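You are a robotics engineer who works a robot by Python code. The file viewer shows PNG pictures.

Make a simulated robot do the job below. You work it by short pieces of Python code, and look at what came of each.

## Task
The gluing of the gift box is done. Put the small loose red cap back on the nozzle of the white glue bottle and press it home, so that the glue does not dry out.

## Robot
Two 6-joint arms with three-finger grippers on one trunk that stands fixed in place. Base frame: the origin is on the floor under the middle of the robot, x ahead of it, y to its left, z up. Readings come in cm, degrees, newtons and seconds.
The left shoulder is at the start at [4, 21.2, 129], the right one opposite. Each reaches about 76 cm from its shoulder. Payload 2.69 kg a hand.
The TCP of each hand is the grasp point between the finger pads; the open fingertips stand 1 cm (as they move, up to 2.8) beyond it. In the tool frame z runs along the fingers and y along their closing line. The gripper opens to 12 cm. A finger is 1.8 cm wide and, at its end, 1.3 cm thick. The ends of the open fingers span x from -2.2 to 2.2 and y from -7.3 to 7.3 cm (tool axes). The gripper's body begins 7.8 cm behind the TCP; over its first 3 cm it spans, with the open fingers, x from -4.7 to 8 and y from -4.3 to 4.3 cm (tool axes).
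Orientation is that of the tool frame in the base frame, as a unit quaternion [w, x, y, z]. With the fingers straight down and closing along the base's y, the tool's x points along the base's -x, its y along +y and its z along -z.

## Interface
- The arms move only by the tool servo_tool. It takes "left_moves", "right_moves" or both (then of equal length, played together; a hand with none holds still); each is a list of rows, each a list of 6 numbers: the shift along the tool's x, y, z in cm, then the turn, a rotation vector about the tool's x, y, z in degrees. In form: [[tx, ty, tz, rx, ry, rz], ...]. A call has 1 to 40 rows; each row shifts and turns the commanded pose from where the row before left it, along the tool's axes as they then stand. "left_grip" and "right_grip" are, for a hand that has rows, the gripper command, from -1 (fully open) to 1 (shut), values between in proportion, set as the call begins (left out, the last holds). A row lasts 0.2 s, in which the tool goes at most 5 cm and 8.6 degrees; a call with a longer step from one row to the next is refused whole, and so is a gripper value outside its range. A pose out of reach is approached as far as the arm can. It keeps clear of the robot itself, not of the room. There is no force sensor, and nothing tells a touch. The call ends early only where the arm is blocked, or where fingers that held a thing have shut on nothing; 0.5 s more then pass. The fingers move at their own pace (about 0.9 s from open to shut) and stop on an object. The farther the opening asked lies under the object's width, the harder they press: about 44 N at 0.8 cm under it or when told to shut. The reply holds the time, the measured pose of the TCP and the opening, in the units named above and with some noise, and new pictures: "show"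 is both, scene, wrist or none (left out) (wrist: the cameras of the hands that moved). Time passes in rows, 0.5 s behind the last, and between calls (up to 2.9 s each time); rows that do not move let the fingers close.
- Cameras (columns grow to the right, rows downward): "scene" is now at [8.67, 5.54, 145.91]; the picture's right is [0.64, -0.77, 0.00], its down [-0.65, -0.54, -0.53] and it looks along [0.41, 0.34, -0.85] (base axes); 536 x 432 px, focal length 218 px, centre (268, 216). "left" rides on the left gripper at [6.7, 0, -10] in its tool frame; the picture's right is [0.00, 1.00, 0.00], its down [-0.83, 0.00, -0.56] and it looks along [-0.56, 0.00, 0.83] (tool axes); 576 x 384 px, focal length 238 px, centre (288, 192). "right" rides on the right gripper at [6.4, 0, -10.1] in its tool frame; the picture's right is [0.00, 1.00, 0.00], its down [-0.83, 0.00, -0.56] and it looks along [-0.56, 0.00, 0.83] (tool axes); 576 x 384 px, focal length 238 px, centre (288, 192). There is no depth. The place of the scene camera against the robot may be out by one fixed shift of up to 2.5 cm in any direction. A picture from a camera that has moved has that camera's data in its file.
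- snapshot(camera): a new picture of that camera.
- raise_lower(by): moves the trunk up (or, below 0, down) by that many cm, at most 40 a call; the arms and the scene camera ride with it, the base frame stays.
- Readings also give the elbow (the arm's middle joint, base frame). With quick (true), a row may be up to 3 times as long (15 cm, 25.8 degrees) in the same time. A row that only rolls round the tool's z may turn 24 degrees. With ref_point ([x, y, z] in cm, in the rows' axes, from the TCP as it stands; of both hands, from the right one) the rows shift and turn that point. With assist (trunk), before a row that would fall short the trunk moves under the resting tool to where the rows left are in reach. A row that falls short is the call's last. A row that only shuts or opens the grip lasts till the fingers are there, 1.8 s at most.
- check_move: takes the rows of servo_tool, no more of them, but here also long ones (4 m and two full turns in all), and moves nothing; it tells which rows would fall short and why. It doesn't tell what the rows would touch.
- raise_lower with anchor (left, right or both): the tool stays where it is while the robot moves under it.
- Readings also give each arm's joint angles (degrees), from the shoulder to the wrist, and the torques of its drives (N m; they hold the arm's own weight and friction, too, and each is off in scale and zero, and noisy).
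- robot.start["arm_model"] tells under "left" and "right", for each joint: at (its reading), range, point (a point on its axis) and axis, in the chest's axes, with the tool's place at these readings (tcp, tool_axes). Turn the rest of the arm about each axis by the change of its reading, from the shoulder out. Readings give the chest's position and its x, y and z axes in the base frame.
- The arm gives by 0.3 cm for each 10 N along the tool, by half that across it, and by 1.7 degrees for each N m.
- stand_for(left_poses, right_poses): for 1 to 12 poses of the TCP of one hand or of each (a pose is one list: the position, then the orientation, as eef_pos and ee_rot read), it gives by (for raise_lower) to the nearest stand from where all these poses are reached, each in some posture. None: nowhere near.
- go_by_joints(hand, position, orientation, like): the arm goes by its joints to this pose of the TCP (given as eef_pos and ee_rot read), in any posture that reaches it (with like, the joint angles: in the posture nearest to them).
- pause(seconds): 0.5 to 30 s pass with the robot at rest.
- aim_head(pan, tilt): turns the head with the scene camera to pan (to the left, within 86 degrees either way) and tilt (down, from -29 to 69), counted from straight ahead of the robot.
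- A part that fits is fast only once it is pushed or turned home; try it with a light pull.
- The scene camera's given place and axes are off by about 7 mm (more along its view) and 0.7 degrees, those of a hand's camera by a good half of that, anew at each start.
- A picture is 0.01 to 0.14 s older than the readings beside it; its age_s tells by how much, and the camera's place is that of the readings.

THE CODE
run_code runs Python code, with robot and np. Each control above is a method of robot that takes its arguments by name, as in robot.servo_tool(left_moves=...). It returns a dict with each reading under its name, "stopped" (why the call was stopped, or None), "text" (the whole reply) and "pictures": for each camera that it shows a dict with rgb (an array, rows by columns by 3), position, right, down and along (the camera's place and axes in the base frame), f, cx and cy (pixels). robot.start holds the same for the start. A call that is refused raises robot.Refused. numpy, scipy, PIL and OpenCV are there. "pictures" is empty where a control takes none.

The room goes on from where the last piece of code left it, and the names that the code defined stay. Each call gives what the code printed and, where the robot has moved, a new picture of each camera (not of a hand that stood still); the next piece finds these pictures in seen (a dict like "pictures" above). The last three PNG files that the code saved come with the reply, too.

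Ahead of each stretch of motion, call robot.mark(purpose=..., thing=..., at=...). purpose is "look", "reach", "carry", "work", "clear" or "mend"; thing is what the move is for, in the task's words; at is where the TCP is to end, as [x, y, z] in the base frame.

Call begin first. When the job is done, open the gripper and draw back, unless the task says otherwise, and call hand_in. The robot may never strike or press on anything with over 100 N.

Request:
begin()

```text
The code runs in /workdir/runs/start0.
time: 0.0
left_eef_pos: [27.92, 37.24, 105.4]
left_ee_rot: [-0.001, 0.0, 1.0, -0.001]
left_opening: 12.04
left_joint angles: [9.3, 71.2, 0.0, 127.7, 80.7, -108.8, 37.7]
left_joint torques: [5.16, 8.49, -0.17, 1.23, 0.13, 0.01, -0.07]
left_elbow: [8.35, 48.94, 119.96]
right_eef_pos: [45.32, -21.19, 90.94]
right_ee_rot: [0.001, 0.0, 1.0, -0.001]
right_opening: 11.98
right_joint angles: [33.3, 0.0, 0.0, 80.5, 0.0, -113.8, 0.0]
right_joint torques: [13.04, -0.02, 0.96, 4.41, 0.3, 0.04, -0.02]
right_elbow: [22.34, -21.03, 106.19]
trunk travel left (down, up): [-41.6, 8.1]
chest position: [0.19, -0.08, 129.08]
chest axes: [[1.0, 0.0, -0.0002], [0.0, 1.0, -0.0002], [0.0002, 0.0002, 1.0]]
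head pan, tilt: [39.7, 58.1]
at 0 s; pictures: scene, right, left
```

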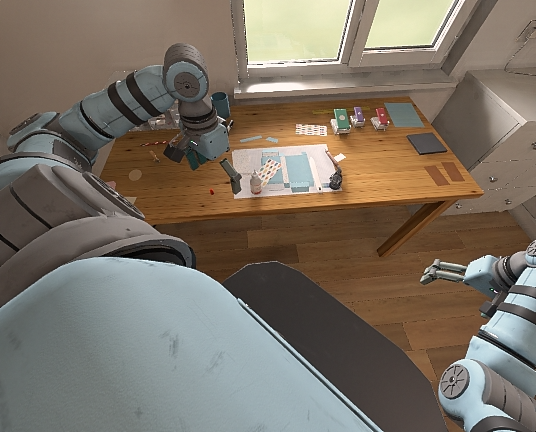

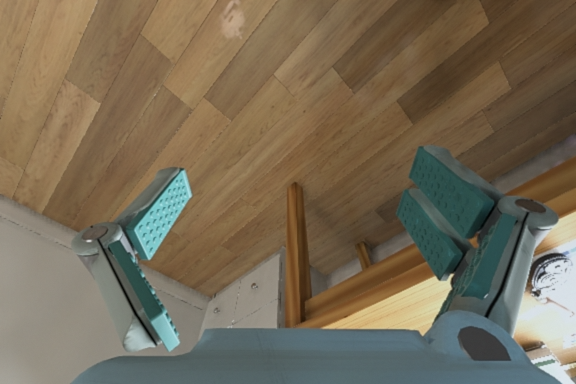

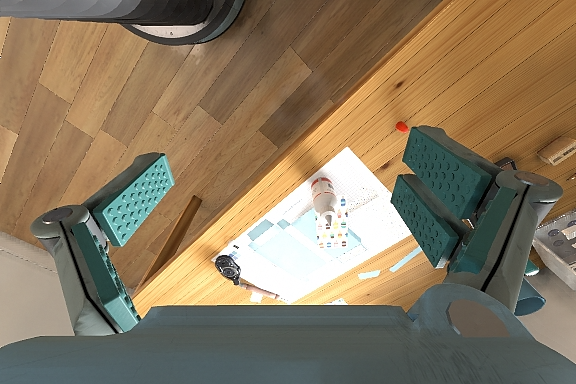

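```python
from PIL import Image
import json
s=robot.start
print(s.keys())
for k,p in s['pictures'].items():
    print(k,{a:(b if a!='rgb' else b.shape) for a,b in p.items()})
print(s['arm_model'])
def crop(p,box,sc,name):
    im=Image.fromarray(np.asarray(p['rgb']).astype(np.uint8)).crop(box)
    im=im.resize((im.width*sc,im.height*sc),Image.BICUBIC); im.save(name)
crop(s['pictures']['scene'],(190,130,350,230),7,'a.png')
crop(s['pictures']['left'],(270,100,430,260),6,'b.png')
```

```text
dict_keys(['stopped', 'text', 'time', 'left_eef_pos', 'left_ee_rot', 'left_opening', 'left_joint angles', 'left_joint torques', 'left_elbow', 'right_eef_pos', 'right_ee_rot', 'right_opening', 'right_joint angles', 'right_joint torques', 'right_elbow', 'trunk travel left (down, up)', 'chest position', 'chest axes', 'head pan, tilt', 'pictures', 'arm_model'])
scene {'position': array([  8.67,   5.54, 145.91]), 'right': array([ 0.6389, -0.7693,  0.    ]), 'down': array([-0.6531, -0.5423, -0.5286]), 'along': array([ 0.4067,  0.3377, -0.8489]), 'f': 217.6, 'cx': 268.0, 'cy': 216.0, 'age_s': 0.05, 'rgb': (432, 536, 3)}
right {'position': array([ 39.02, -21.33, 101.11]), 'right': array([-0.0033,  1.    , -0.0023]), 'down': array([0.8309, 0.004 , 0.5564]), 'along': array([ 5.564e-01, -2.000e-04, -8.309e-01]), 'f': 237.7, 'cx': 288.0, 'cy': 192.0, 'age_s': 0.023, 'rgb': (384, 576, 3)}
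left {'position': array([ 21.19,  37.27, 115.37]), 'right': array([0.0051, 1.    , 0.0012]), 'down': array([ 0.8308, -0.0049,  0.5566]), 'along': array([ 0.5566, -0.0018, -0.8308]), 'f': 237.7, 'cx': 288.0, 'cy': 192.0, 'age_s': 0.052, 'rgb': (384, 576, 3)}
{'left': {'at': [9.28, 71.25, 0.0, 127.75, 80.7, -108.77, 37.72], 'range': [[-66.0, 170.0], [-23.0, 147.0], [0.0, 0.0], [2.0, 144.0], [-164.0, 164.0], [-115.0, 115.0], [-172.0, 172.0]], 'point': [[3.98, 14.72, 0.01], [3.98, 21.19, 0.01], [4.44, 29.51, -2.78], [8.24, 48.94, -8.83], [15.75, 46.59, -6.8], [27.91, 37.17, -1.57], [27.91, 37.18, -7.07]], 'axis': [[0.0, -1.0, -0.0002], [0.9869, 0.0, 0.1614], [0.0, 0.0, 0.0], [0.1528, -0.3213, -0.9345], [-0.7486, 0.5797, -0.3218], [-0.612, -0.7909, -0.001], [-0.0006, -0.0008, 1.0]], 'slides': [False, False, False, False, False, False, False], 'tcp': [27.92, 37.19, -23.61], 'tool_axes': [[-1.0, 0.0003, -0.0006], [0.0003, 1.0, 0.0008], [0.0006, 0.0008, -1.0]]}, 'right': {'at': [33.3, 0.0, 0.0, 80.53, 0.0, -113.82, 0.0], 'range': [[-66.0, 170.0], [-23.0, 147.0], [0.0, 0.0], [2.0, 144.0], [-164.0, 164.0], [-115.0, 115.0], [-172.0, 172.0]], 'point': [[3.98, -14.76, 0.01], [3.98, -21.23, 0.01], [8.81, -21.23, -7.34], [22.39, -21.22, -22.97], [30.5, -21.22, -22.42], [45.36, -21.22, -15.85], [45.36, -21.22, -21.35]], 'axis': [[0.0, -1.0, -0.0002], [-0.8358, 0.0001, -0.5491], [0.0, 0.0, 0.0], [0.0, -1.0, -0.0002], [0.9147, -0.0001, 0.4041], [0.0, -1.0, -0.0001], [0.0001, 0.0001, -1.0]], 'slides': [False, False, False, False, False, False, False], 'tcp': [45.37, -21.22, -37.89], 'tool_axes': [[-1.0, 0.0, -0.0001], [0.0, 1.0, 0.0001], [0.0001, 0.0001, -1.0]]}}
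at 0 s; pictures: a.png, b.png
```

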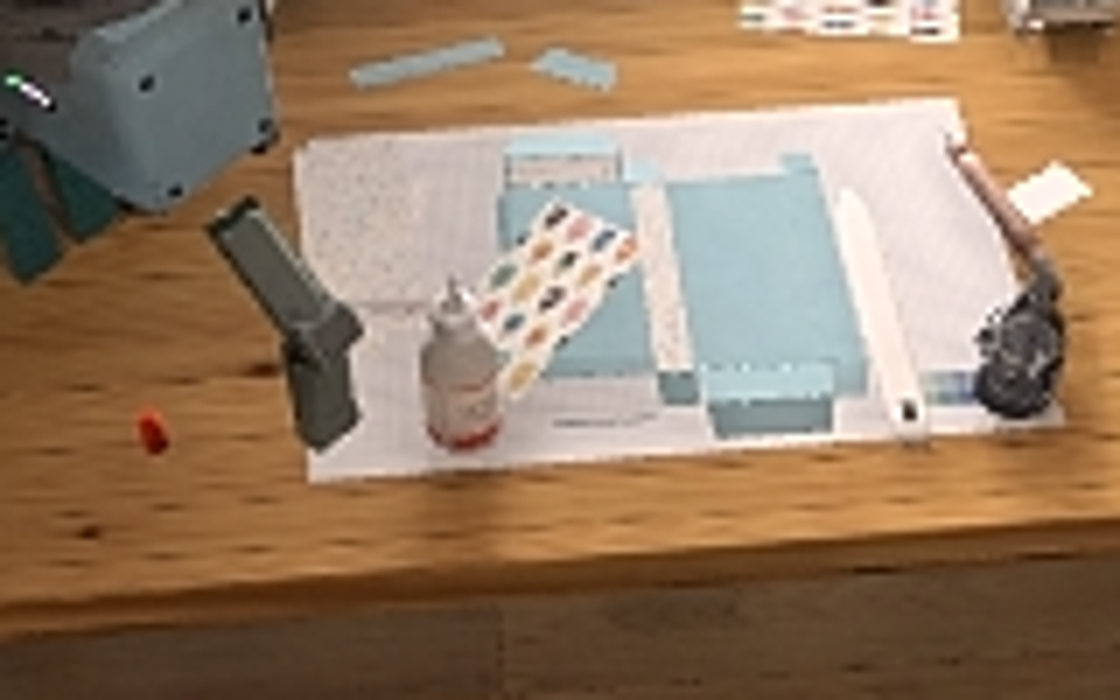

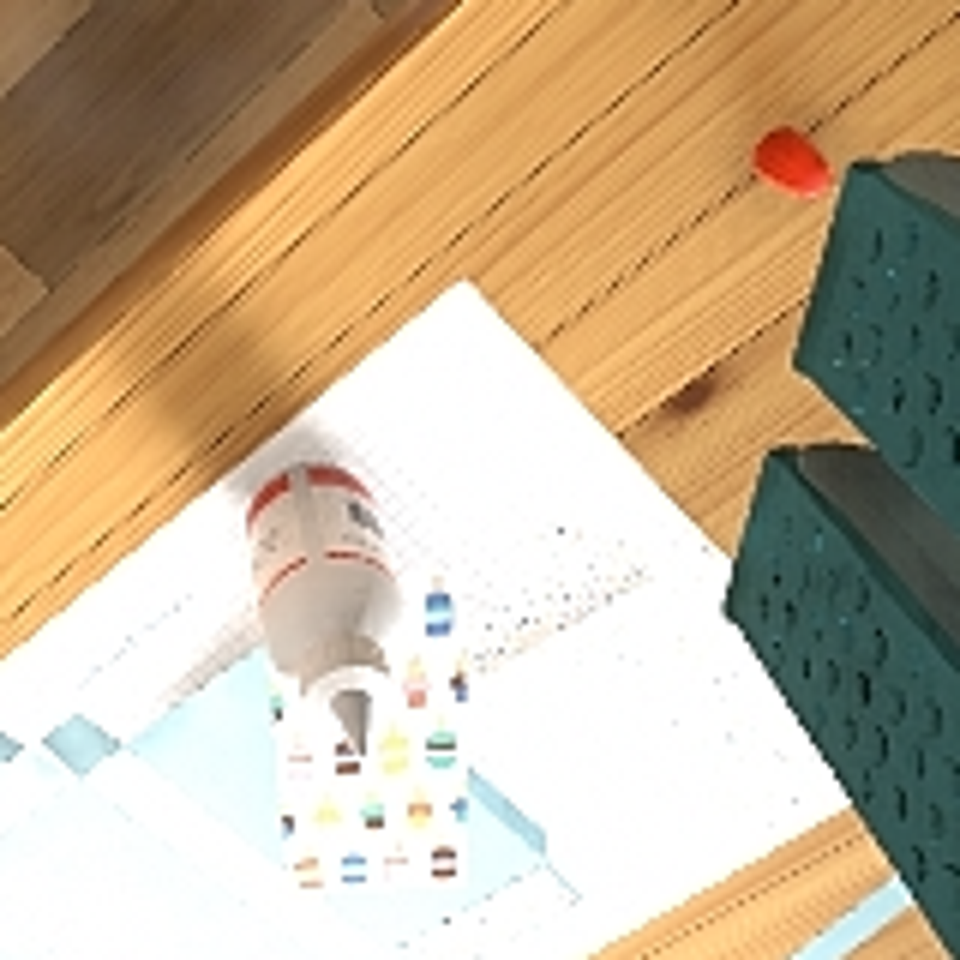

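```python
from scipy.spatial.transform import Rotation as Rot
def ray(p,u,v):
    d=np.array(p['along'])+np.array(p['right'])*(u-p['cx'])/p['f']+np.array(p['down'])*(v-p['cy'])/p['f']
    return np.array(p['position'],float), d/np.linalg.norm(d)
def tri(rs):
    A=np.zeros((3,3));b=np.zeros(3)
    for o,d in rs:
        M=np.eye(3)-np.outer(d,d);A+=M;b+=M@o
    x=np.linalg.solve(A,b)
    return x,[round(float(np.linalg.norm(np.cross(x-o,d))),2) for o,d in rs]
def onz(p,u,v,z):
    o,d=ray(p,u,v);return o+d*(z-o[2])/d[2]
def proj(p,X):
    d=np.array(X,float)-p['position'];z=d@p['along']
    return np.array([p['cx']+p['f']*(d@p['right'])/z,p['cy']+p['f']*(d@p['down'])/z])
S=s['pictures']['scene'];L=s['pictures']['left']
for n,a,b in [('cap',(152,432),(792,162)),('tip',(452,279),(358,755)),('papercorner',(310,482),(464,280)),('bottlebase',(465,425),(310,515))]:
    print(n,tri([ray(S,190+a[0]/7,130+a[1]/7),ray(L,270+b[0]/6,100+b[1]/6)]))
r=robot.snapshot(camera='left');print(r['text'],r.keys())
def avg(cam,n=6):
    ps=[robot.snapshot(camera=cam)['pictures'][cam] for i in range(n)]
    q=dict(ps[0]);q['rgb']=np.mean([p['rgb'].astype(float) for p in ps],0)
    for k in['position','right','down','along']: q[k]=np.mean([p[k] for p in ps],0)
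    return q
S0=avg('scene');L0=avg('left')
crop(S0,(200,160,280,205),14,'a.png')
crop(L0,(385,110,420,145),24,'b.png')
crop(L0,(0,0,576,384),2,'c.png')
print(L0['position'],L0['along'],S0['position'])
```

```text
cap (array([32.68520443, 52.6797446 , 83.60921882]), [0.75, 0.75])
tip (array([47.28745062, 44.10063708, 87.87763056]), [1.08, 1.08])
papercorner (array([37.77722992, 47.09961836, 78.51680437]), [0.8, 0.8])
bottlebase (array([46.93502406, 43.9112982 , 76.67596791]), [1.03, 1.03])
taken dict_keys(['stopped', 'text', 'taken', 'pictures'])
[ 21.19  37.27 115.37] [ 0.5566 -0.0018 -0.8308] [  8.67   5.54 145.91]
at 0 s; pictures: a.png, b.png, c.png
```

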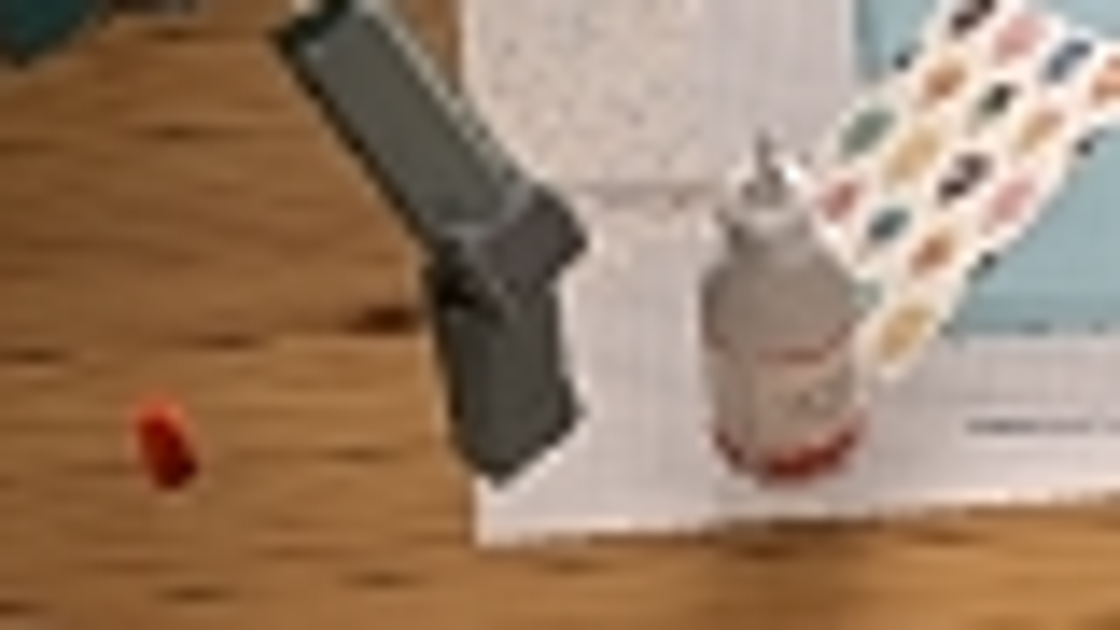

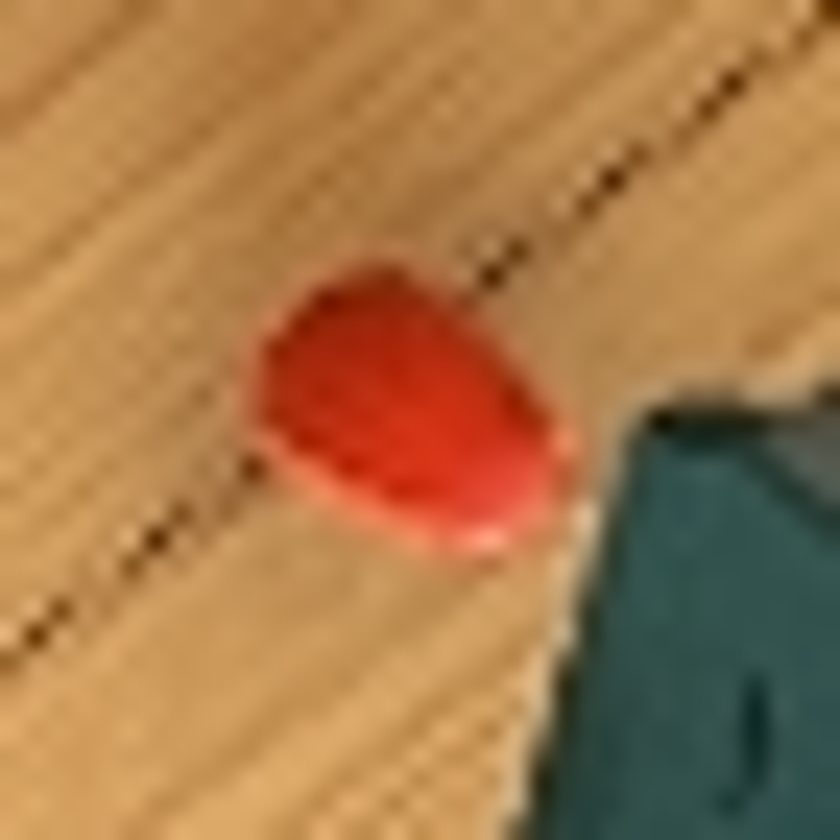

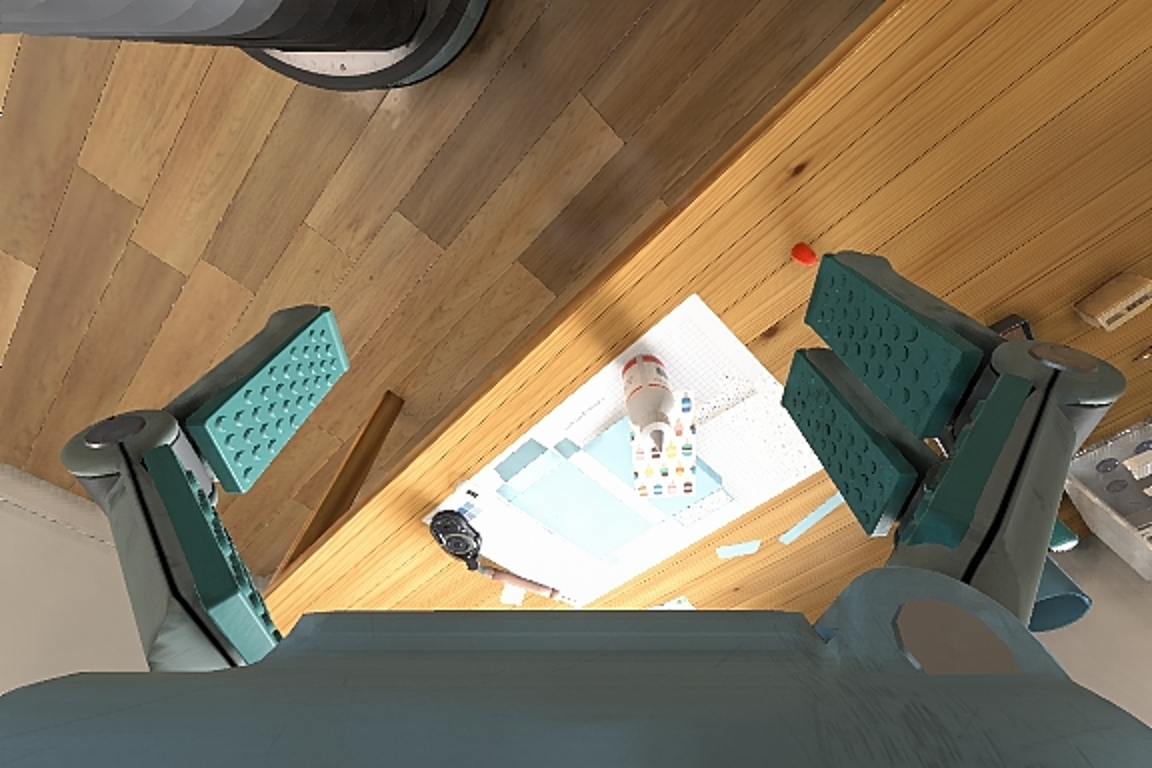

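```python
R0=avg('right')
crop(R0,(476,230,576,384),6,'a.png')
crop(L0,(190,220,350,320),7,'b.png')
crop(S0,(280,90,500,230),5,'c.png')
```

```text
at 0 s; pictures: a.png, b.png, c.png
```

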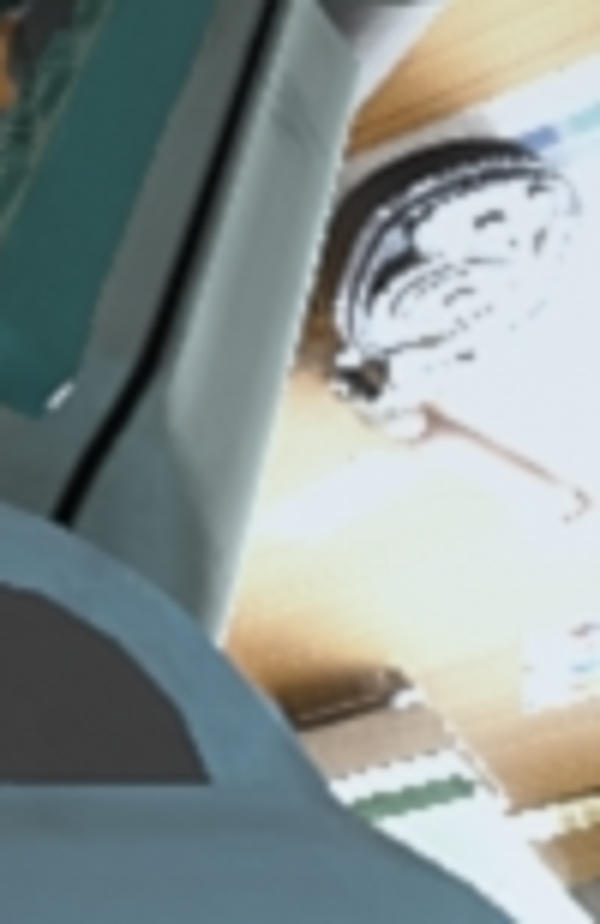

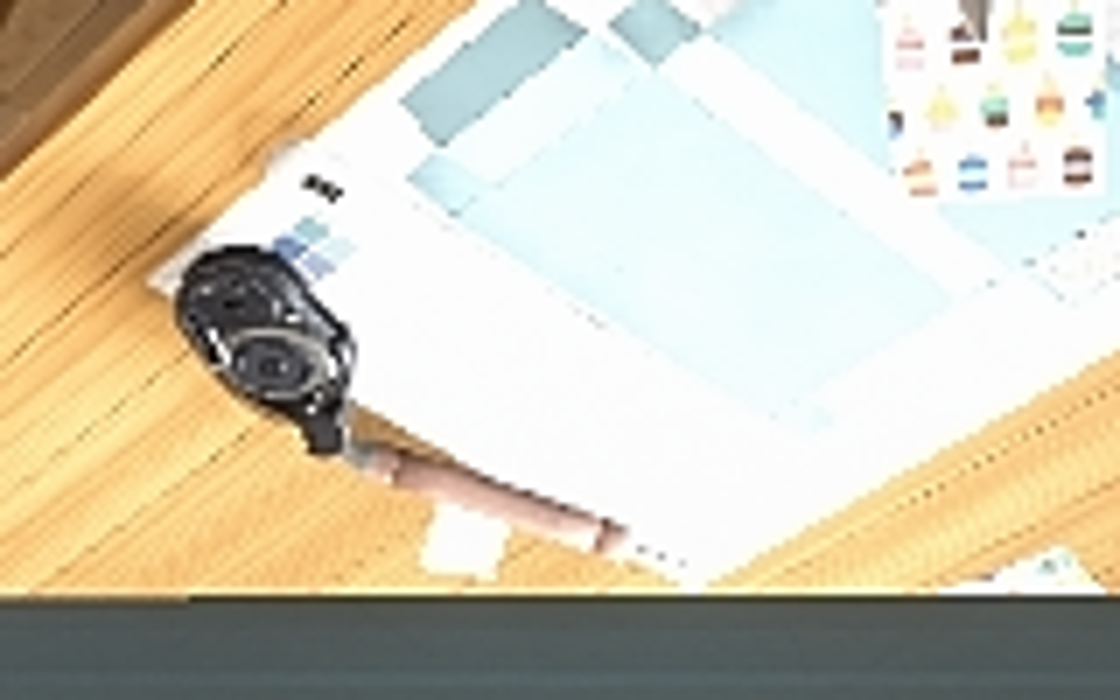

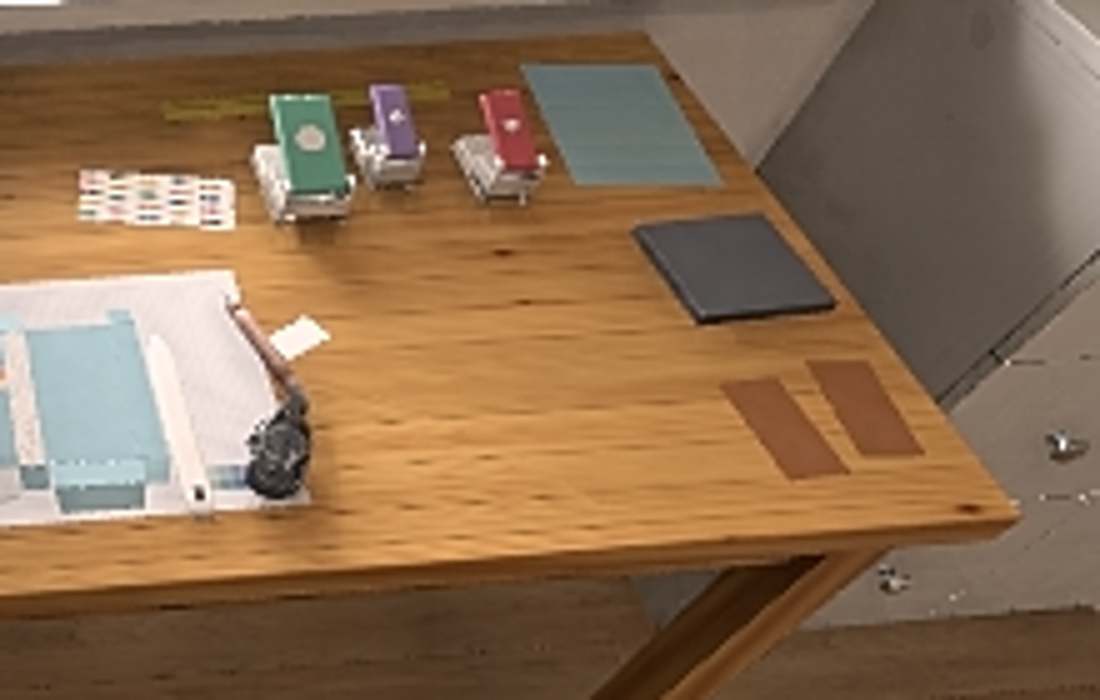

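```python
print('blue',tri([ray(R0,476+540/6,230+138/6),ray(L0,190+290/7,220+246/7)]))
print('tape nose',tri([ray(R0,476+365/6,230+380/6),ray(L0,190+325/7,220+438/7)]))
print('pen',tri([ray(R0,476+578/6,230+503/6),ray(L0,190+608/7,220+535/7)]))
for z in (72,74,76,78):
    print(z,'cap',onz(L0,385+365/24,110+370/24,z).round(1),onz(S0,200+170/14,160+460/14,z).round(1),'corner',onz(L0,270+464/6,100+280/6,z).round(1),onz(S0,200+478/14,160+545/14,z).round(1),'corner2',onz(L0,190+148/7,220+285/7,z).round(1),onz(S0,280+312/5,90+504/5,z).round(1))
```

```text
blue (array([67.74291418, 22.87297747, 74.7906808 ]), [0.3, 0.3])
tape nose (array([77.34817552, 23.08175998, 75.71929877]), [0.17, 0.17])
pen (array([83.92309572, 33.80476374, 75.69673771]), [0.21, 0.21])
72 cap [35.5 58.  72. ] [37.8 60.8 72. ] corner [39.7 48.8 72. ] [41.5 51.3 72. ] corner2 [72.6 16.1 72. ] [74.4 18.4 72. ]
74 cap [34.9 57.1 74. ] [37.  59.3 74. ] corner [38.8 48.3 74. ] [40.6 50.1 74. ] corner2 [70.3 17.1 74. ] [72.6 18.1 74. ]
76 cap [34.2 56.1 76. ] [36.2 57.8 76. ] corner [38.  47.7 76. ] [39.7 48.8 76. ] corner2 [67.9 18.1 76. ] [70.9 17.7 76. ]
78 cap [33.6 55.1 78. ] [35.4 56.3 78. ] corner [37.1 47.2 78. ] [38.8 47.6 78. ] corner2 [65.5 19.1 78. ] [69.1 17.4 78. ]
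at 0 s; pictures: none, as the robot has not moved
```

```python
q=[0,0,1,0]
print(onz(L0,270+310/6,100+515/6,75),onz(L0,270+358/6,100+755/6,88))
r=robot.stand_for(left_poses=[[34.5,56.6,77.5]+q,[34.5,56.6,85]+q,[47.5,43,96]+q,[47.5,43,88]+q,[38,53,96]+q]);print(r['text'])
am=s['arm_model']['left']
def fk(j):
    pts=[np.array(p,float) for p in am['point']];ax=[np.array(a,float) for a in am['axis']]
    T=np.eye(4)
    for i in range(7):
        if np.linalg.norm(ax[i])<.5: continue
        Rm=Rot.from_rotvec(ax[i]/np.linalg.norm(ax[i])*np.radians(j[i]-am['at'][i])).as_matrix()
        Ti=np.eye(4);Ti[:3,:3]=Rm;Ti[:3,3]=pts[i]-Rm@pts[i];T=T@Ti
    return T[:3,:3]@am['tcp']+T[:3,3], T[:3,:3]@np.array(am['tool_axes']).T
from scipy.optimize import least_squares
RD=np.diag([-1.,1,-1])
def ik(p,cz,Rt=RD):
    idx=[0,1,3,4,5,6]
    def f(x):
        j=np.zeros(7);j[idx]=x;P,Rm=fk(j)
        return np.r_[P+[0,0,cz]-p,20*Rot.from_matrix(Rm@Rt.T).as_rotvec()]
    rg=np.array(am['range'])[idx]
    o=least_squares(f,np.array(am['at'])[idx],bounds=(rg[:,0],rg[:,1]));return o.x.round(0),round(o.cost,3)
for cz in (121,119,117,115,113):
    print(cz)
    for p in ([34.5,56.6,78],[36,55,95],[47.5,43,96],[47.5,43,88]): print('  ',p,ik(np.array(p),cz))
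```

```text
[46.78431693 43.95616302 75.        ] [45.80544995 43.56435402 88.        ]
by: None
121
   [34.5, 56.6, 78] (array([ 27.,  48.,  45.,  41., -84., -31.]), np.float64(0.0))
   [36, 55, 95] (array([  34.,   58.,   71.,   49., -112.,  -18.]), np.float64(0.0))
   [47.5, 43, 96] (array([  58.,   30.,   54.,   17., -115.,  -18.]), np.float64(0.684))
   [47.5, 43, 88] (array([  49.,   29.,   54.,   19., -106.,  -17.]), np.float64(0.0))
119
   [34.5, 56.6, 78] (array([ 25.,  50.,  51.,  44., -88., -29.]), np.float64(0.0))
   [36, 55, 95] (array([  36.,   59.,   71.,   50., -115.,  -17.]), np.float64(0.007))
   [47.5, 43, 96] (array([  64.,   29.,   47.,   14., -115.,  -21.]), np.float64(1.848))
   [47.5, 43, 88] (array([  50.,   29.,   57.,   19., -109.,  -16.]), np.float64(0.0))
117
   [34.5, 56.6, 78] (array([ 24.,  52.,  55.,  46., -91., -26.]), np.float64(0.0))
   [36, 55, 95] (array([  35.,   62.,   74.,   54., -115.,  -15.]), np.float64(0.355))
   [47.5, 43, 96] (array([  71.,   28.,   39.,   10., -115.,  -23.]), np.float64(2.937))
   [47.5, 43, 88] (array([  51.,   30.,   59.,   20., -113.,  -16.]), np.float64(0.0))
115
   [34.5, 56.6, 78] (array([ 24.,  54.,  59.,  48., -94., -25.]), np.float64(0.0))
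   [36, 55, 95] (array([  35.,   65.,   77.,   58., -115.,  -13.]), np.float64(1.149))
   [47.5, 43, 96] (array([  77.,   28.,   32.,    7., -115.,  -25.]), np.float64(3.658))
   [47.5, 43, 88] (array([  54.,   30.,   59.,   19., -115.,  -16.]), np.float64(0.025))
113
   [34.5, 56.6, 78] (array([ 24.,  56.,  62.,  49., -97., -23.]), np.float64(0.0))
   [36, 55, 95] (array([  35.,   67.,   79.,   62., -115.,  -11.]), np.float64(2.334))
   [47.5, 43, 96] (array([  82.,   27.,   27.,    4., -115.,  -26.]), np.float64(3.965))
   [47.5, 43, 88] (array([  58.,   30.,   54.,   17., -115.,  -18.]), np.float64(0.684))
at 0 s; pictures: scene
```

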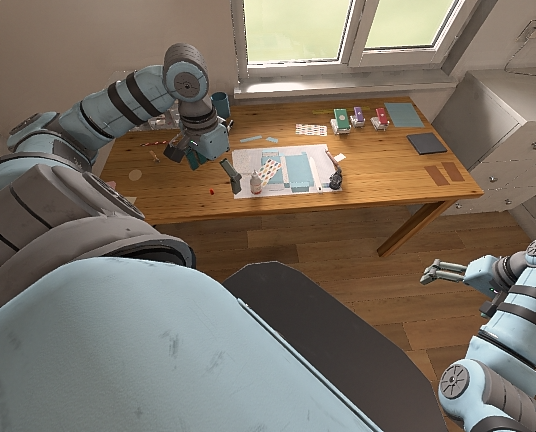

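```python
for cz in (125,124,123,122):
    print(cz)
    for p in ([34.5,56.6,77.5],[36,55,93],[46.8,43.9,95],[46.8,43.9,93],[46.8,43.9,87]): print('  ',p,ik(np.array(p),cz))
for zh in (91,92,93,94,95):
    print(zh,robot.stand_for(left_poses=[[34.5,56.6,77.5]+q,[34.5,56.6,85]+q,[46.8,43.9,zh]+q,[46.8,43.9,87]+q])['text'])
print(robot.stand_for(left_poses=[[34.5,56.6,77.5]+q])['text'])
```

```text
125
   [34.5, 56.6, 77.5] (array([ 36.,  43.,  23.,  35., -72., -41.]), np.float64(0.0))
   [36, 55, 93] (array([  28.,   55.,   66.,   48., -103.,  -20.]), np.float64(0.0))
   [46.8, 43.9, 95] (array([  49.,   31.,   59.,   21., -111.,  -17.]), np.float64(0.0))
   [46.8, 43.9, 93] (array([  48.,   31.,   57.,   21., -108.,  -17.]), np.float64(0.0))
   [46.8, 43.9, 87] (array([ 46.,  28.,  47.,  20., -96., -19.]), np.float64(0.0))
124
   [34.5, 56.6, 77.5] (array([ 32.,  44.,  31.,  37., -76., -38.]), np.float64(0.0))
   [36, 55, 93] (array([  29.,   55.,   67.,   48., -105.,  -19.]), np.float64(0.0))
   [46.8, 43.9, 95] (array([  50.,   31.,   60.,   21., -113.,  -17.]), np.float64(0.0))
   [46.8, 43.9, 93] (array([  49.,   31.,   58.,   21., -110.,  -17.]), np.float64(0.0))
   [46.8, 43.9, 87] (array([ 46.,  29.,  49.,  20., -98., -19.]), np.float64(0.0))
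123
   [34.5, 56.6, 77.5] (array([ 30.,  45.,  36.,  38., -78., -36.]), np.float64(0.0))
   [36, 55, 93] (array([  30.,   56.,   68.,   49., -106.,  -19.]), np.float64(0.0))
   [46.8, 43.9, 95] (array([  51.,   31.,   60.,   21., -114.,  -16.]), np.float64(0.0))
   [46.8, 43.9, 93] (array([  49.,   31.,   59.,   21., -111.,  -17.]), np.float64(0.0))
   [46.8, 43.9, 87] (array([  46.,   29.,   51.,   20., -100.,  -18.]), np.float64(0.0))
122
   [34.5, 56.6, 77.5] (array([ 28.,  46.,  40.,  40., -81., -34.]), np.float64(0.0))
   [36, 55, 93] (array([  30.,   57.,   69.,   49., -108.,  -18.]), np.float64(0.0))
   [46.8, 43.9, 95] (array([  53.,   32.,   60.,   21., -115.,  -17.]), np.float64(0.054))
   [46.8, 43.9, 93] (array([  50.,   31.,   60.,   21., -113.,  -17.]), np.float64(0.0))
   [46.8, 43.9, 87] (array([  46.,   30.,   53.,   20., -102.,  -18.]), np.float64(0.0))
91 by: -10.0
92 by: None
93 by: None
94 by: None
95 by: None
by: -30.0
at 0 s; pictures: scene
```

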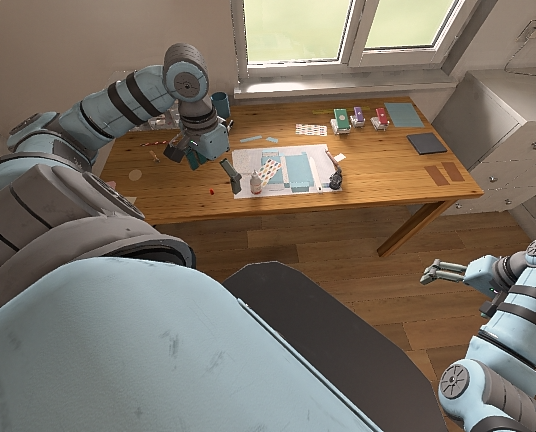

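```python
robot.mark(purpose='reach',thing='small loose red cap',at=[34.5,56.6,78.5])
r=robot.raise_lower(by=-6);print(r['text'])
L1=avg('left');S1=avg('scene')
last=r
def Rof(r):
    w,x,y,z=r['left_ee_rot'];return Rot.from_quat([x,y,z,w]).as_matrix()
P=np.array(r['left_eef_pos'])
print(robot.check_move(left_moves=[list(RD.T@(np.array([34.5,56.6,86])-P))+[0,0,0],[0,0,8.5,0,0,0],[0,0,-14,0,0,0],list(RD.T@np.array([12.3,-12.7,2]))+[0,0,0],[0,0,6,0,0,0]])['text'])
crop(L1,(290,110,450,270),6,'b.png')
```

```text
time: 1.3
left_eef_pos: [28.01, 37.26, 99.37]
left_ee_rot: [-0.001, 0.0, 1.0, -0.001]
left_opening: 12.04
left_joint angles: [9.3, 71.3, 0.0, 127.8, 80.8, -108.8, 37.8]
left_joint torques: [5.05, 8.56, -0.26, 1.01, 0.01, 0.09, -0.13]
left_elbow: [8.55, 49.09, 114.02]
right_eef_pos: [45.46, -21.25, 84.98]
right_ee_rot: [0.001, 0.0, 1.0, -0.001]
right_opening: 11.98
right_joint angles: [33.4, 0.0, 0.0, 80.5, 0.0, -113.9, 0.0]
right_joint torques: [12.65, -0.17, 0.99, 4.31, 0.32, 0.07, -0.04]
right_elbow: [22.27, -21.1, 99.88]
trunk travel left (down, up): [-35.6, 14.1]
chest position: [0.02, -0.03, 122.98]
chest axes: [[1.0, 0.0, -0.0002], [0.0, 1.0, -0.0001], [0.0002, 0.0001, 1.0]]
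head pan, tilt: [39.7, 58.1]
every row is in reach
at 1 s; pictures: scene, right, left, b.png
```

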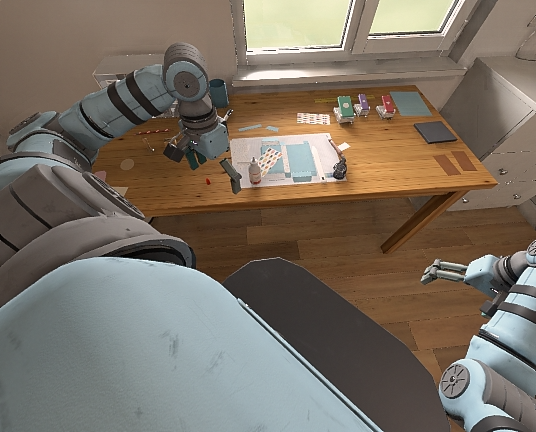

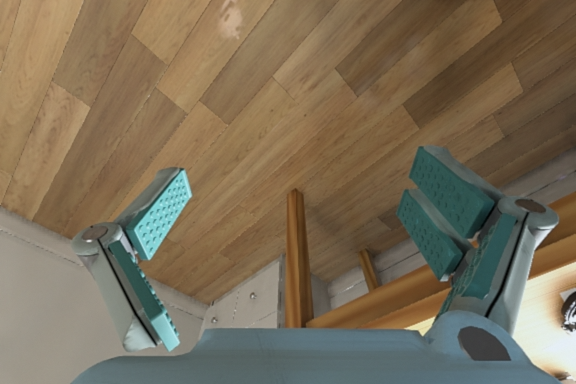

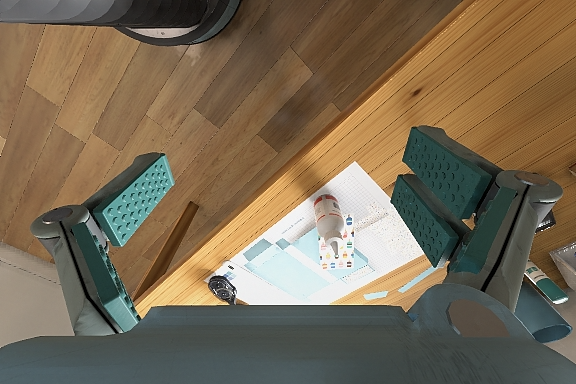

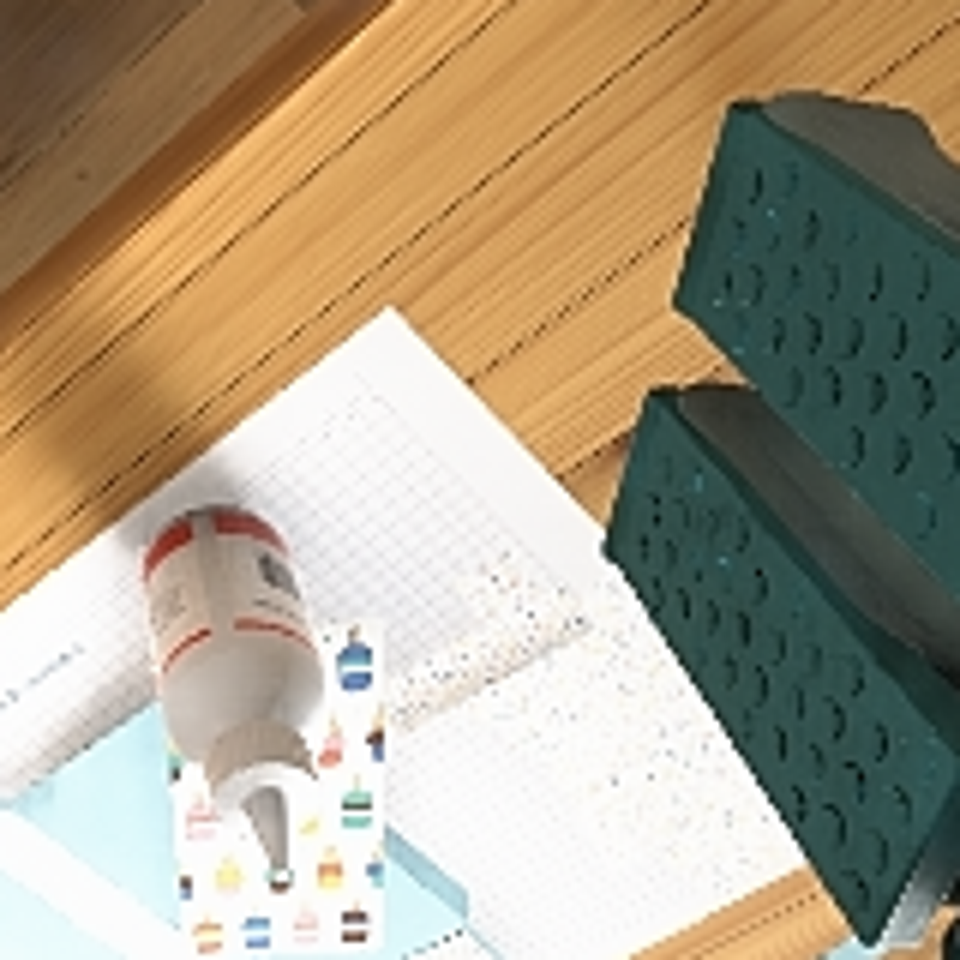

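```python
print('corner',tri([ray(L0,270+464/6,100+280/6),ray(L1,290+390/6,110+306/6)]))
print('tip',tri([ray(L0,270+358/6,100+757/6),ray(L1,290+281/6,110+877/6)]))
def smooth(n):
    t=np.linspace(0,1,n+1);return 3*t**2-2*t**3
def rows_path(pts,Rm=RD):
    return [[float(a) for a in Rm.T@d]+[0,0,0] for d in np.diff(pts,axis=0)]
def move(d,n,grip=None,show='none'):
    global last
    kw={} if grip is None else {'left_grip':grip}
    last=robot.servo_tool(left_moves=rows_path(np.outer(smooth(n),d)),show=show,**kw)
    rep(last);return last
def rep(r):
    print({k:r[k] for k in ('stopped','time','left_eef_pos','left_ee_rot','left_opening','left_joint angles','left_joint torques','chest position')})
r2=move(np.array([34.5,56.6,85])-np.array([27.96,37.24,99.38]),9,grip=0.45)
L2=avg('left');S2=avg('scene')
crop(L2,(0,0,576,384),2,'b.png')
print({k:L2[k] for k in ('position','right','down','along')})
```

```text
corner (array([39.09000581, 48.37085994, 73.44352398]), [0.04, 0.04])
tip (array([46.52978388, 43.7453885 , 87.27019474]), [0.01, 0.01])
{'stopped': None, 'time': 3.5, 'left_eef_pos': [34.41, 56.49, 84.88], 'left_ee_rot': [-0.001, 0.001, 1.0, -0.002], 'left_opening': 3.24, 'left_joint angles': [23.3, 52.9, 0.0, 58.0, 47.2, -92.5, -25.1], 'left_joint torques': [7.4, 11.21, -0.02, 3.29, 0.03, 0.12, -0.08], 'chest position': [0.03, -0.02, 123.0]}
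{'position': array([27.67, 56.62, 94.8 ]), 'right': array([ 0.0062,  1.    , -0.0032]), 'down': array([ 0.8326, -0.0034,  0.5539]), 'along': array([ 0.5539, -0.006 , -0.8326])}
at 4 s; pictures: scene, left, b.png
```

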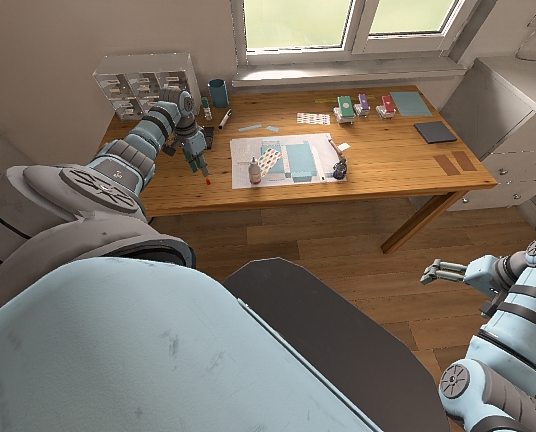

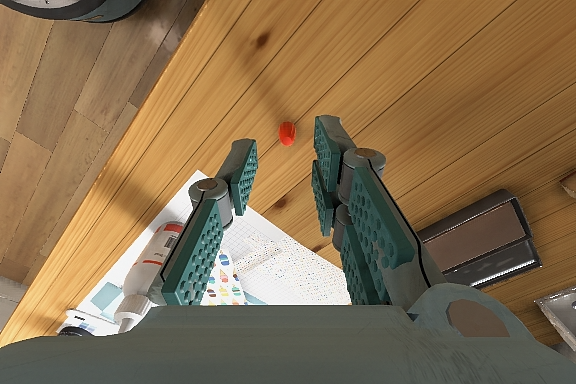

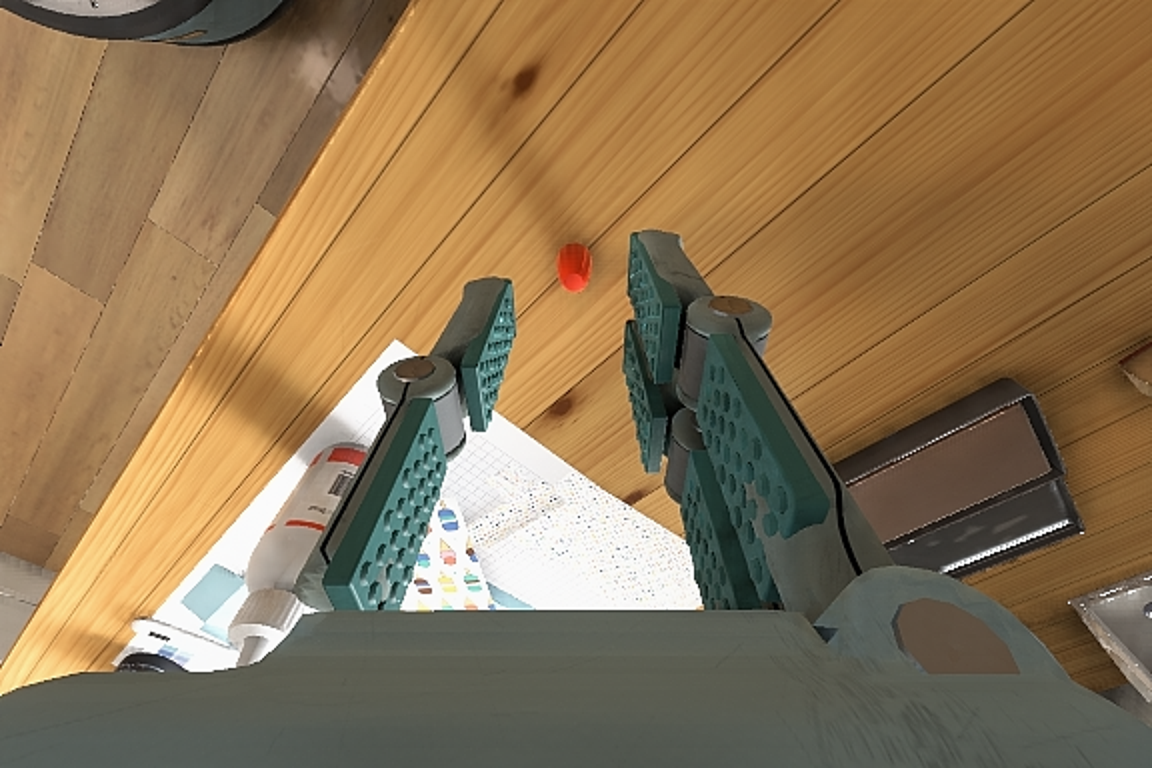

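```python
crop(L2,(267,113,307,153),22,'a.png')
crop(L2,(220,105,360,245),7,'b.png')
import cv2
def g(p): return cv2.cvtColor(np.asarray(p['rgb']).astype(np.uint8),cv2.COLOR_RGB2GRAY)
print('corner',tri([ray(L0,270+464/6,100+280/6),ray(L1,290+390/6,110+306/6),ray(L2,395/2,339/2)]))
print('knot',tri([ray(L0,798/2,170/2),ray(L2,523/2,81/2)]))
print('knot2',tri([ray(L0,270+690/6,100+397/6),ray(L2,562/2,406/2)]))
def ortho(p,z,x0=25,x1=50,y0=40,y1=70,res=.05):
    X,Y=np.meshgrid(np.arange(x0,x1,res),np.arange(y0,y1,res),indexing='ij')
    d=np.stack([X,Y,np.full_like(X,z)],-1)-p['position'];zz=d@p['along']
    u=p['cx']+p['f']*(d@p['right'])/zz-.5;v=p['cy']+p['f']*(d@p['down'])/zz-.5
    return cv2.remap(np.asarray(p['rgb']).astype(np.uint8),u.astype(np.float32),v.astype(np.float32),cv2.INTER_CUBIC)
Image.fromarray(np.hstack([ortho(L0,74),ortho(L2,74)])).save('c.png')
```

```text
corner (array([38.36822979, 47.93331248, 74.93026638]), [0.09, 0.06, 0.06])
knot (array([28.06515397, 54.69606692, 75.08566036]), [0.02, 0.02])
knot2 (array([42.44766836, 55.7593554 , 74.78841806]), [0.08, 0.08])
at 4 s; pictures: a.png, b.png, c.png
```

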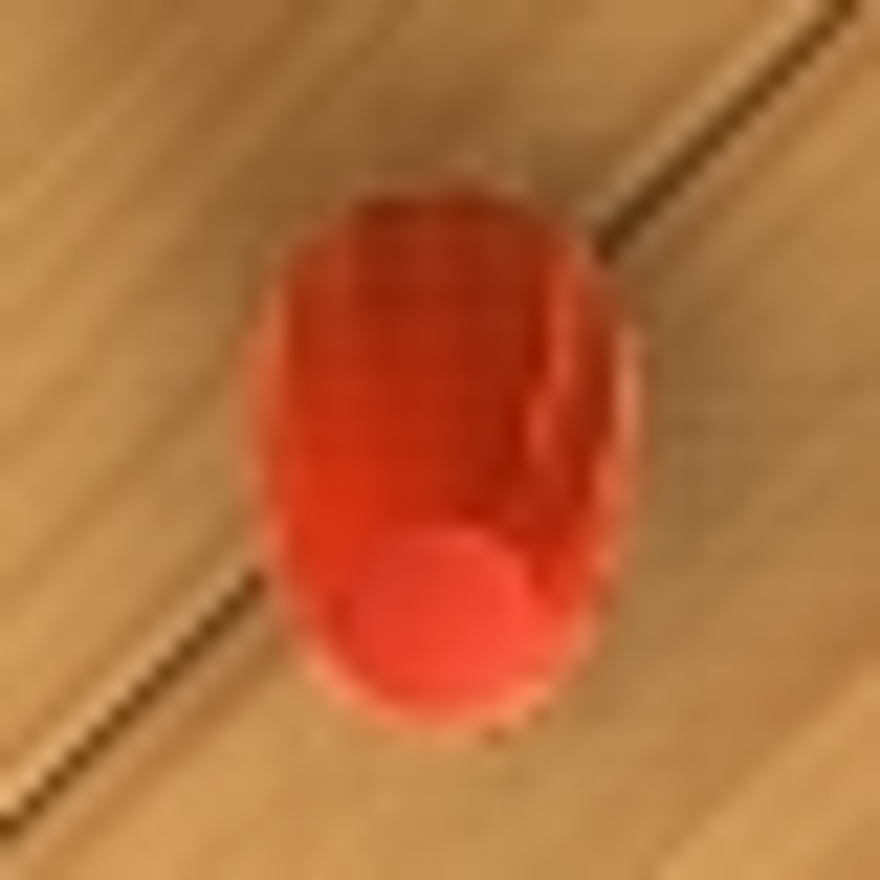

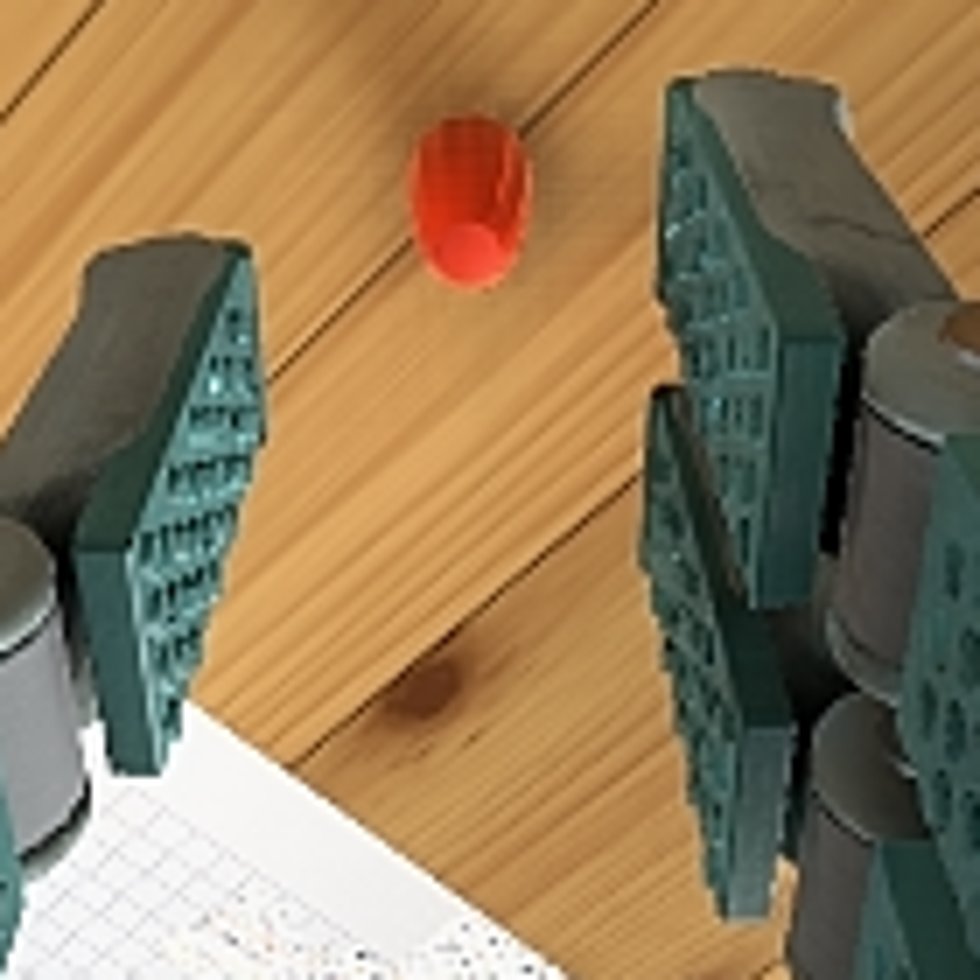

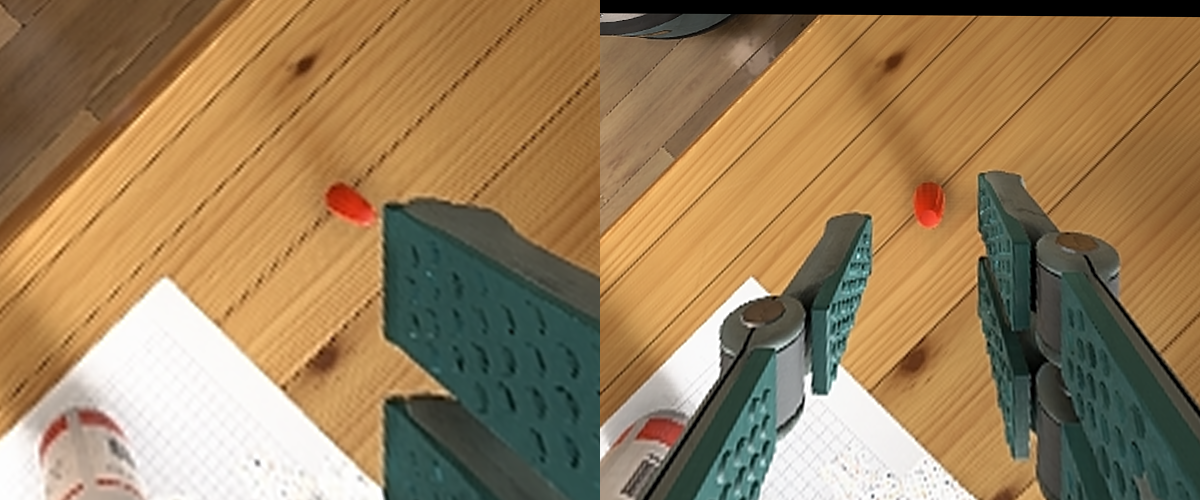

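```python
zt=74.95
f=lambda a,b:(267+a/22,113+b/22)
near=onz(L2,*f(445,182),zt);l=onz(L2,*f(255,380),zt+.3);rr=onz(L2,*f(637,380),zt+.3)
print(near,l,rr)
top=tri([ray(L2,*f(445,625)),ray(L0,385+510/24,110+485/24)]);print('top',top)
print(onz(L2,*f(340,625),top[0][2]),onz(L2,*f(555,625),top[0][2]))
# camera in tool frame
def camtool(p,r):
    Rm=Rof(r);q=dict(p);q['position']=Rm.T@(p['position']-np.array(r['left_eef_pos']))
    for k in('right','down','along'):q[k]=Rm.T@p[k]
    return q
T2=camtool(L2,r2);T0=camtool(L0,s)
print({k:T2[k] for k in ('position','right','down','along')});print({k:T0[k] for k in ('position','right','down','along')})
def onax(p,u,v,ax,val):
    o,d=ray(p,u,v);return (o+d*(val-o[ax])/d[ax]).round(2)
f=lambda a,b:(220+a/7,105+b/7)
for n,pt,x,y in [('single near',(249,246),.9,-1.62),('single far',(268,440),-.9,-1.62),('A near',(668,82),2.2,1.62),('A far',(657,297),.4,1.62),('B near',(652,390),-.4,1.62),('B far',(640,560),-2.2,1.62),('single top near',(128,550),.9,-1.62),('single top far',(160,775),-.9,-1.62),('A top near',(778,340),2.2,1.62),('A top far',(755,608),.4,1.62),('B top near',(742,728),-.4,1.62),('B top far',(725,918),-2.2,1.62)]:
    print(n,onax(T2,*f(*pt),0,x),onax(T2,*f(*pt),1,y))
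```

```text
[33.76272928 56.4560261  74.95      ] [34.42701041 55.72489404 75.25      ] [34.43445985 57.18750477 75.25      ]
top (array([34.44472928, 56.46680399, 77.70962152]), [0.0, 0.0])
[34.4411094  56.10560633 77.70962152] [34.44475529 56.84488272 77.70962152]
{'position': array([ 6.76003376,  0.07684614, -9.90691366]), 'right': array([-4.20237439e-03,  1.00001518e+00, -8.10432737e-04]), 'down': array([-0.83149791, -0.0039548 , -0.55554939]), 'along': array([-0.55557167, -0.00156232,  0.83150565])}
{'position': array([ 6.74992656,  0.01007344, -9.95656015]), 'right': array([-0.00509559,  0.99999559, -0.00321019]), 'down': array([-0.82968515, -0.00601485, -0.55824957]), 'along': array([-5.58260487e-01, -1.39512921e-04,  8.29687079e-01])}
single near [ 0.9  -2.07  5.04] [ 2.14 -1.62  1.88]
single far [-0.9  -1.98  4.55] [ 0.43 -1.62  2.04]
A near [2.2  1.87 5.79] [2.84 1.62 3.6 ]
A far [0.4  1.79 4.96] [1.04 1.62 3.47]
B near [-0.4   1.76  4.6 ] [0.18 1.62 3.42]
B far [-2.2   1.71  4.39] [-1.69  1.62  3.56]
single top near [ 0.9  -2.27 -0.41] [ 2.53 -1.62 -3.05]
single top far [-0.9  -2.23 -0.58] [ 1.12 -1.62 -3.04]
A top near [2.2  2.03 0.05] [ 3.15  1.62 -2.04]
A top far [ 0.4   1.98 -0.39] [ 1.6   1.62 -2.18]
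B top near [-0.4   1.91 -0.7 ] [ 0.75  1.62 -2.18]
B top far [-2.2   1.93 -0.72] [-0.68  1.62 -2.28]
at 4 s; pictures: none, as the robot has not moved
```

```python
crop(L1,(80,140,190,255),8,'a.png')
crop(L1,(380,115,510,275),6,'b.png')
crop(S2,(170,130,240,200),14,'c.png')
```

```text
at 4 s; pictures: a.png, b.png, c.png
```

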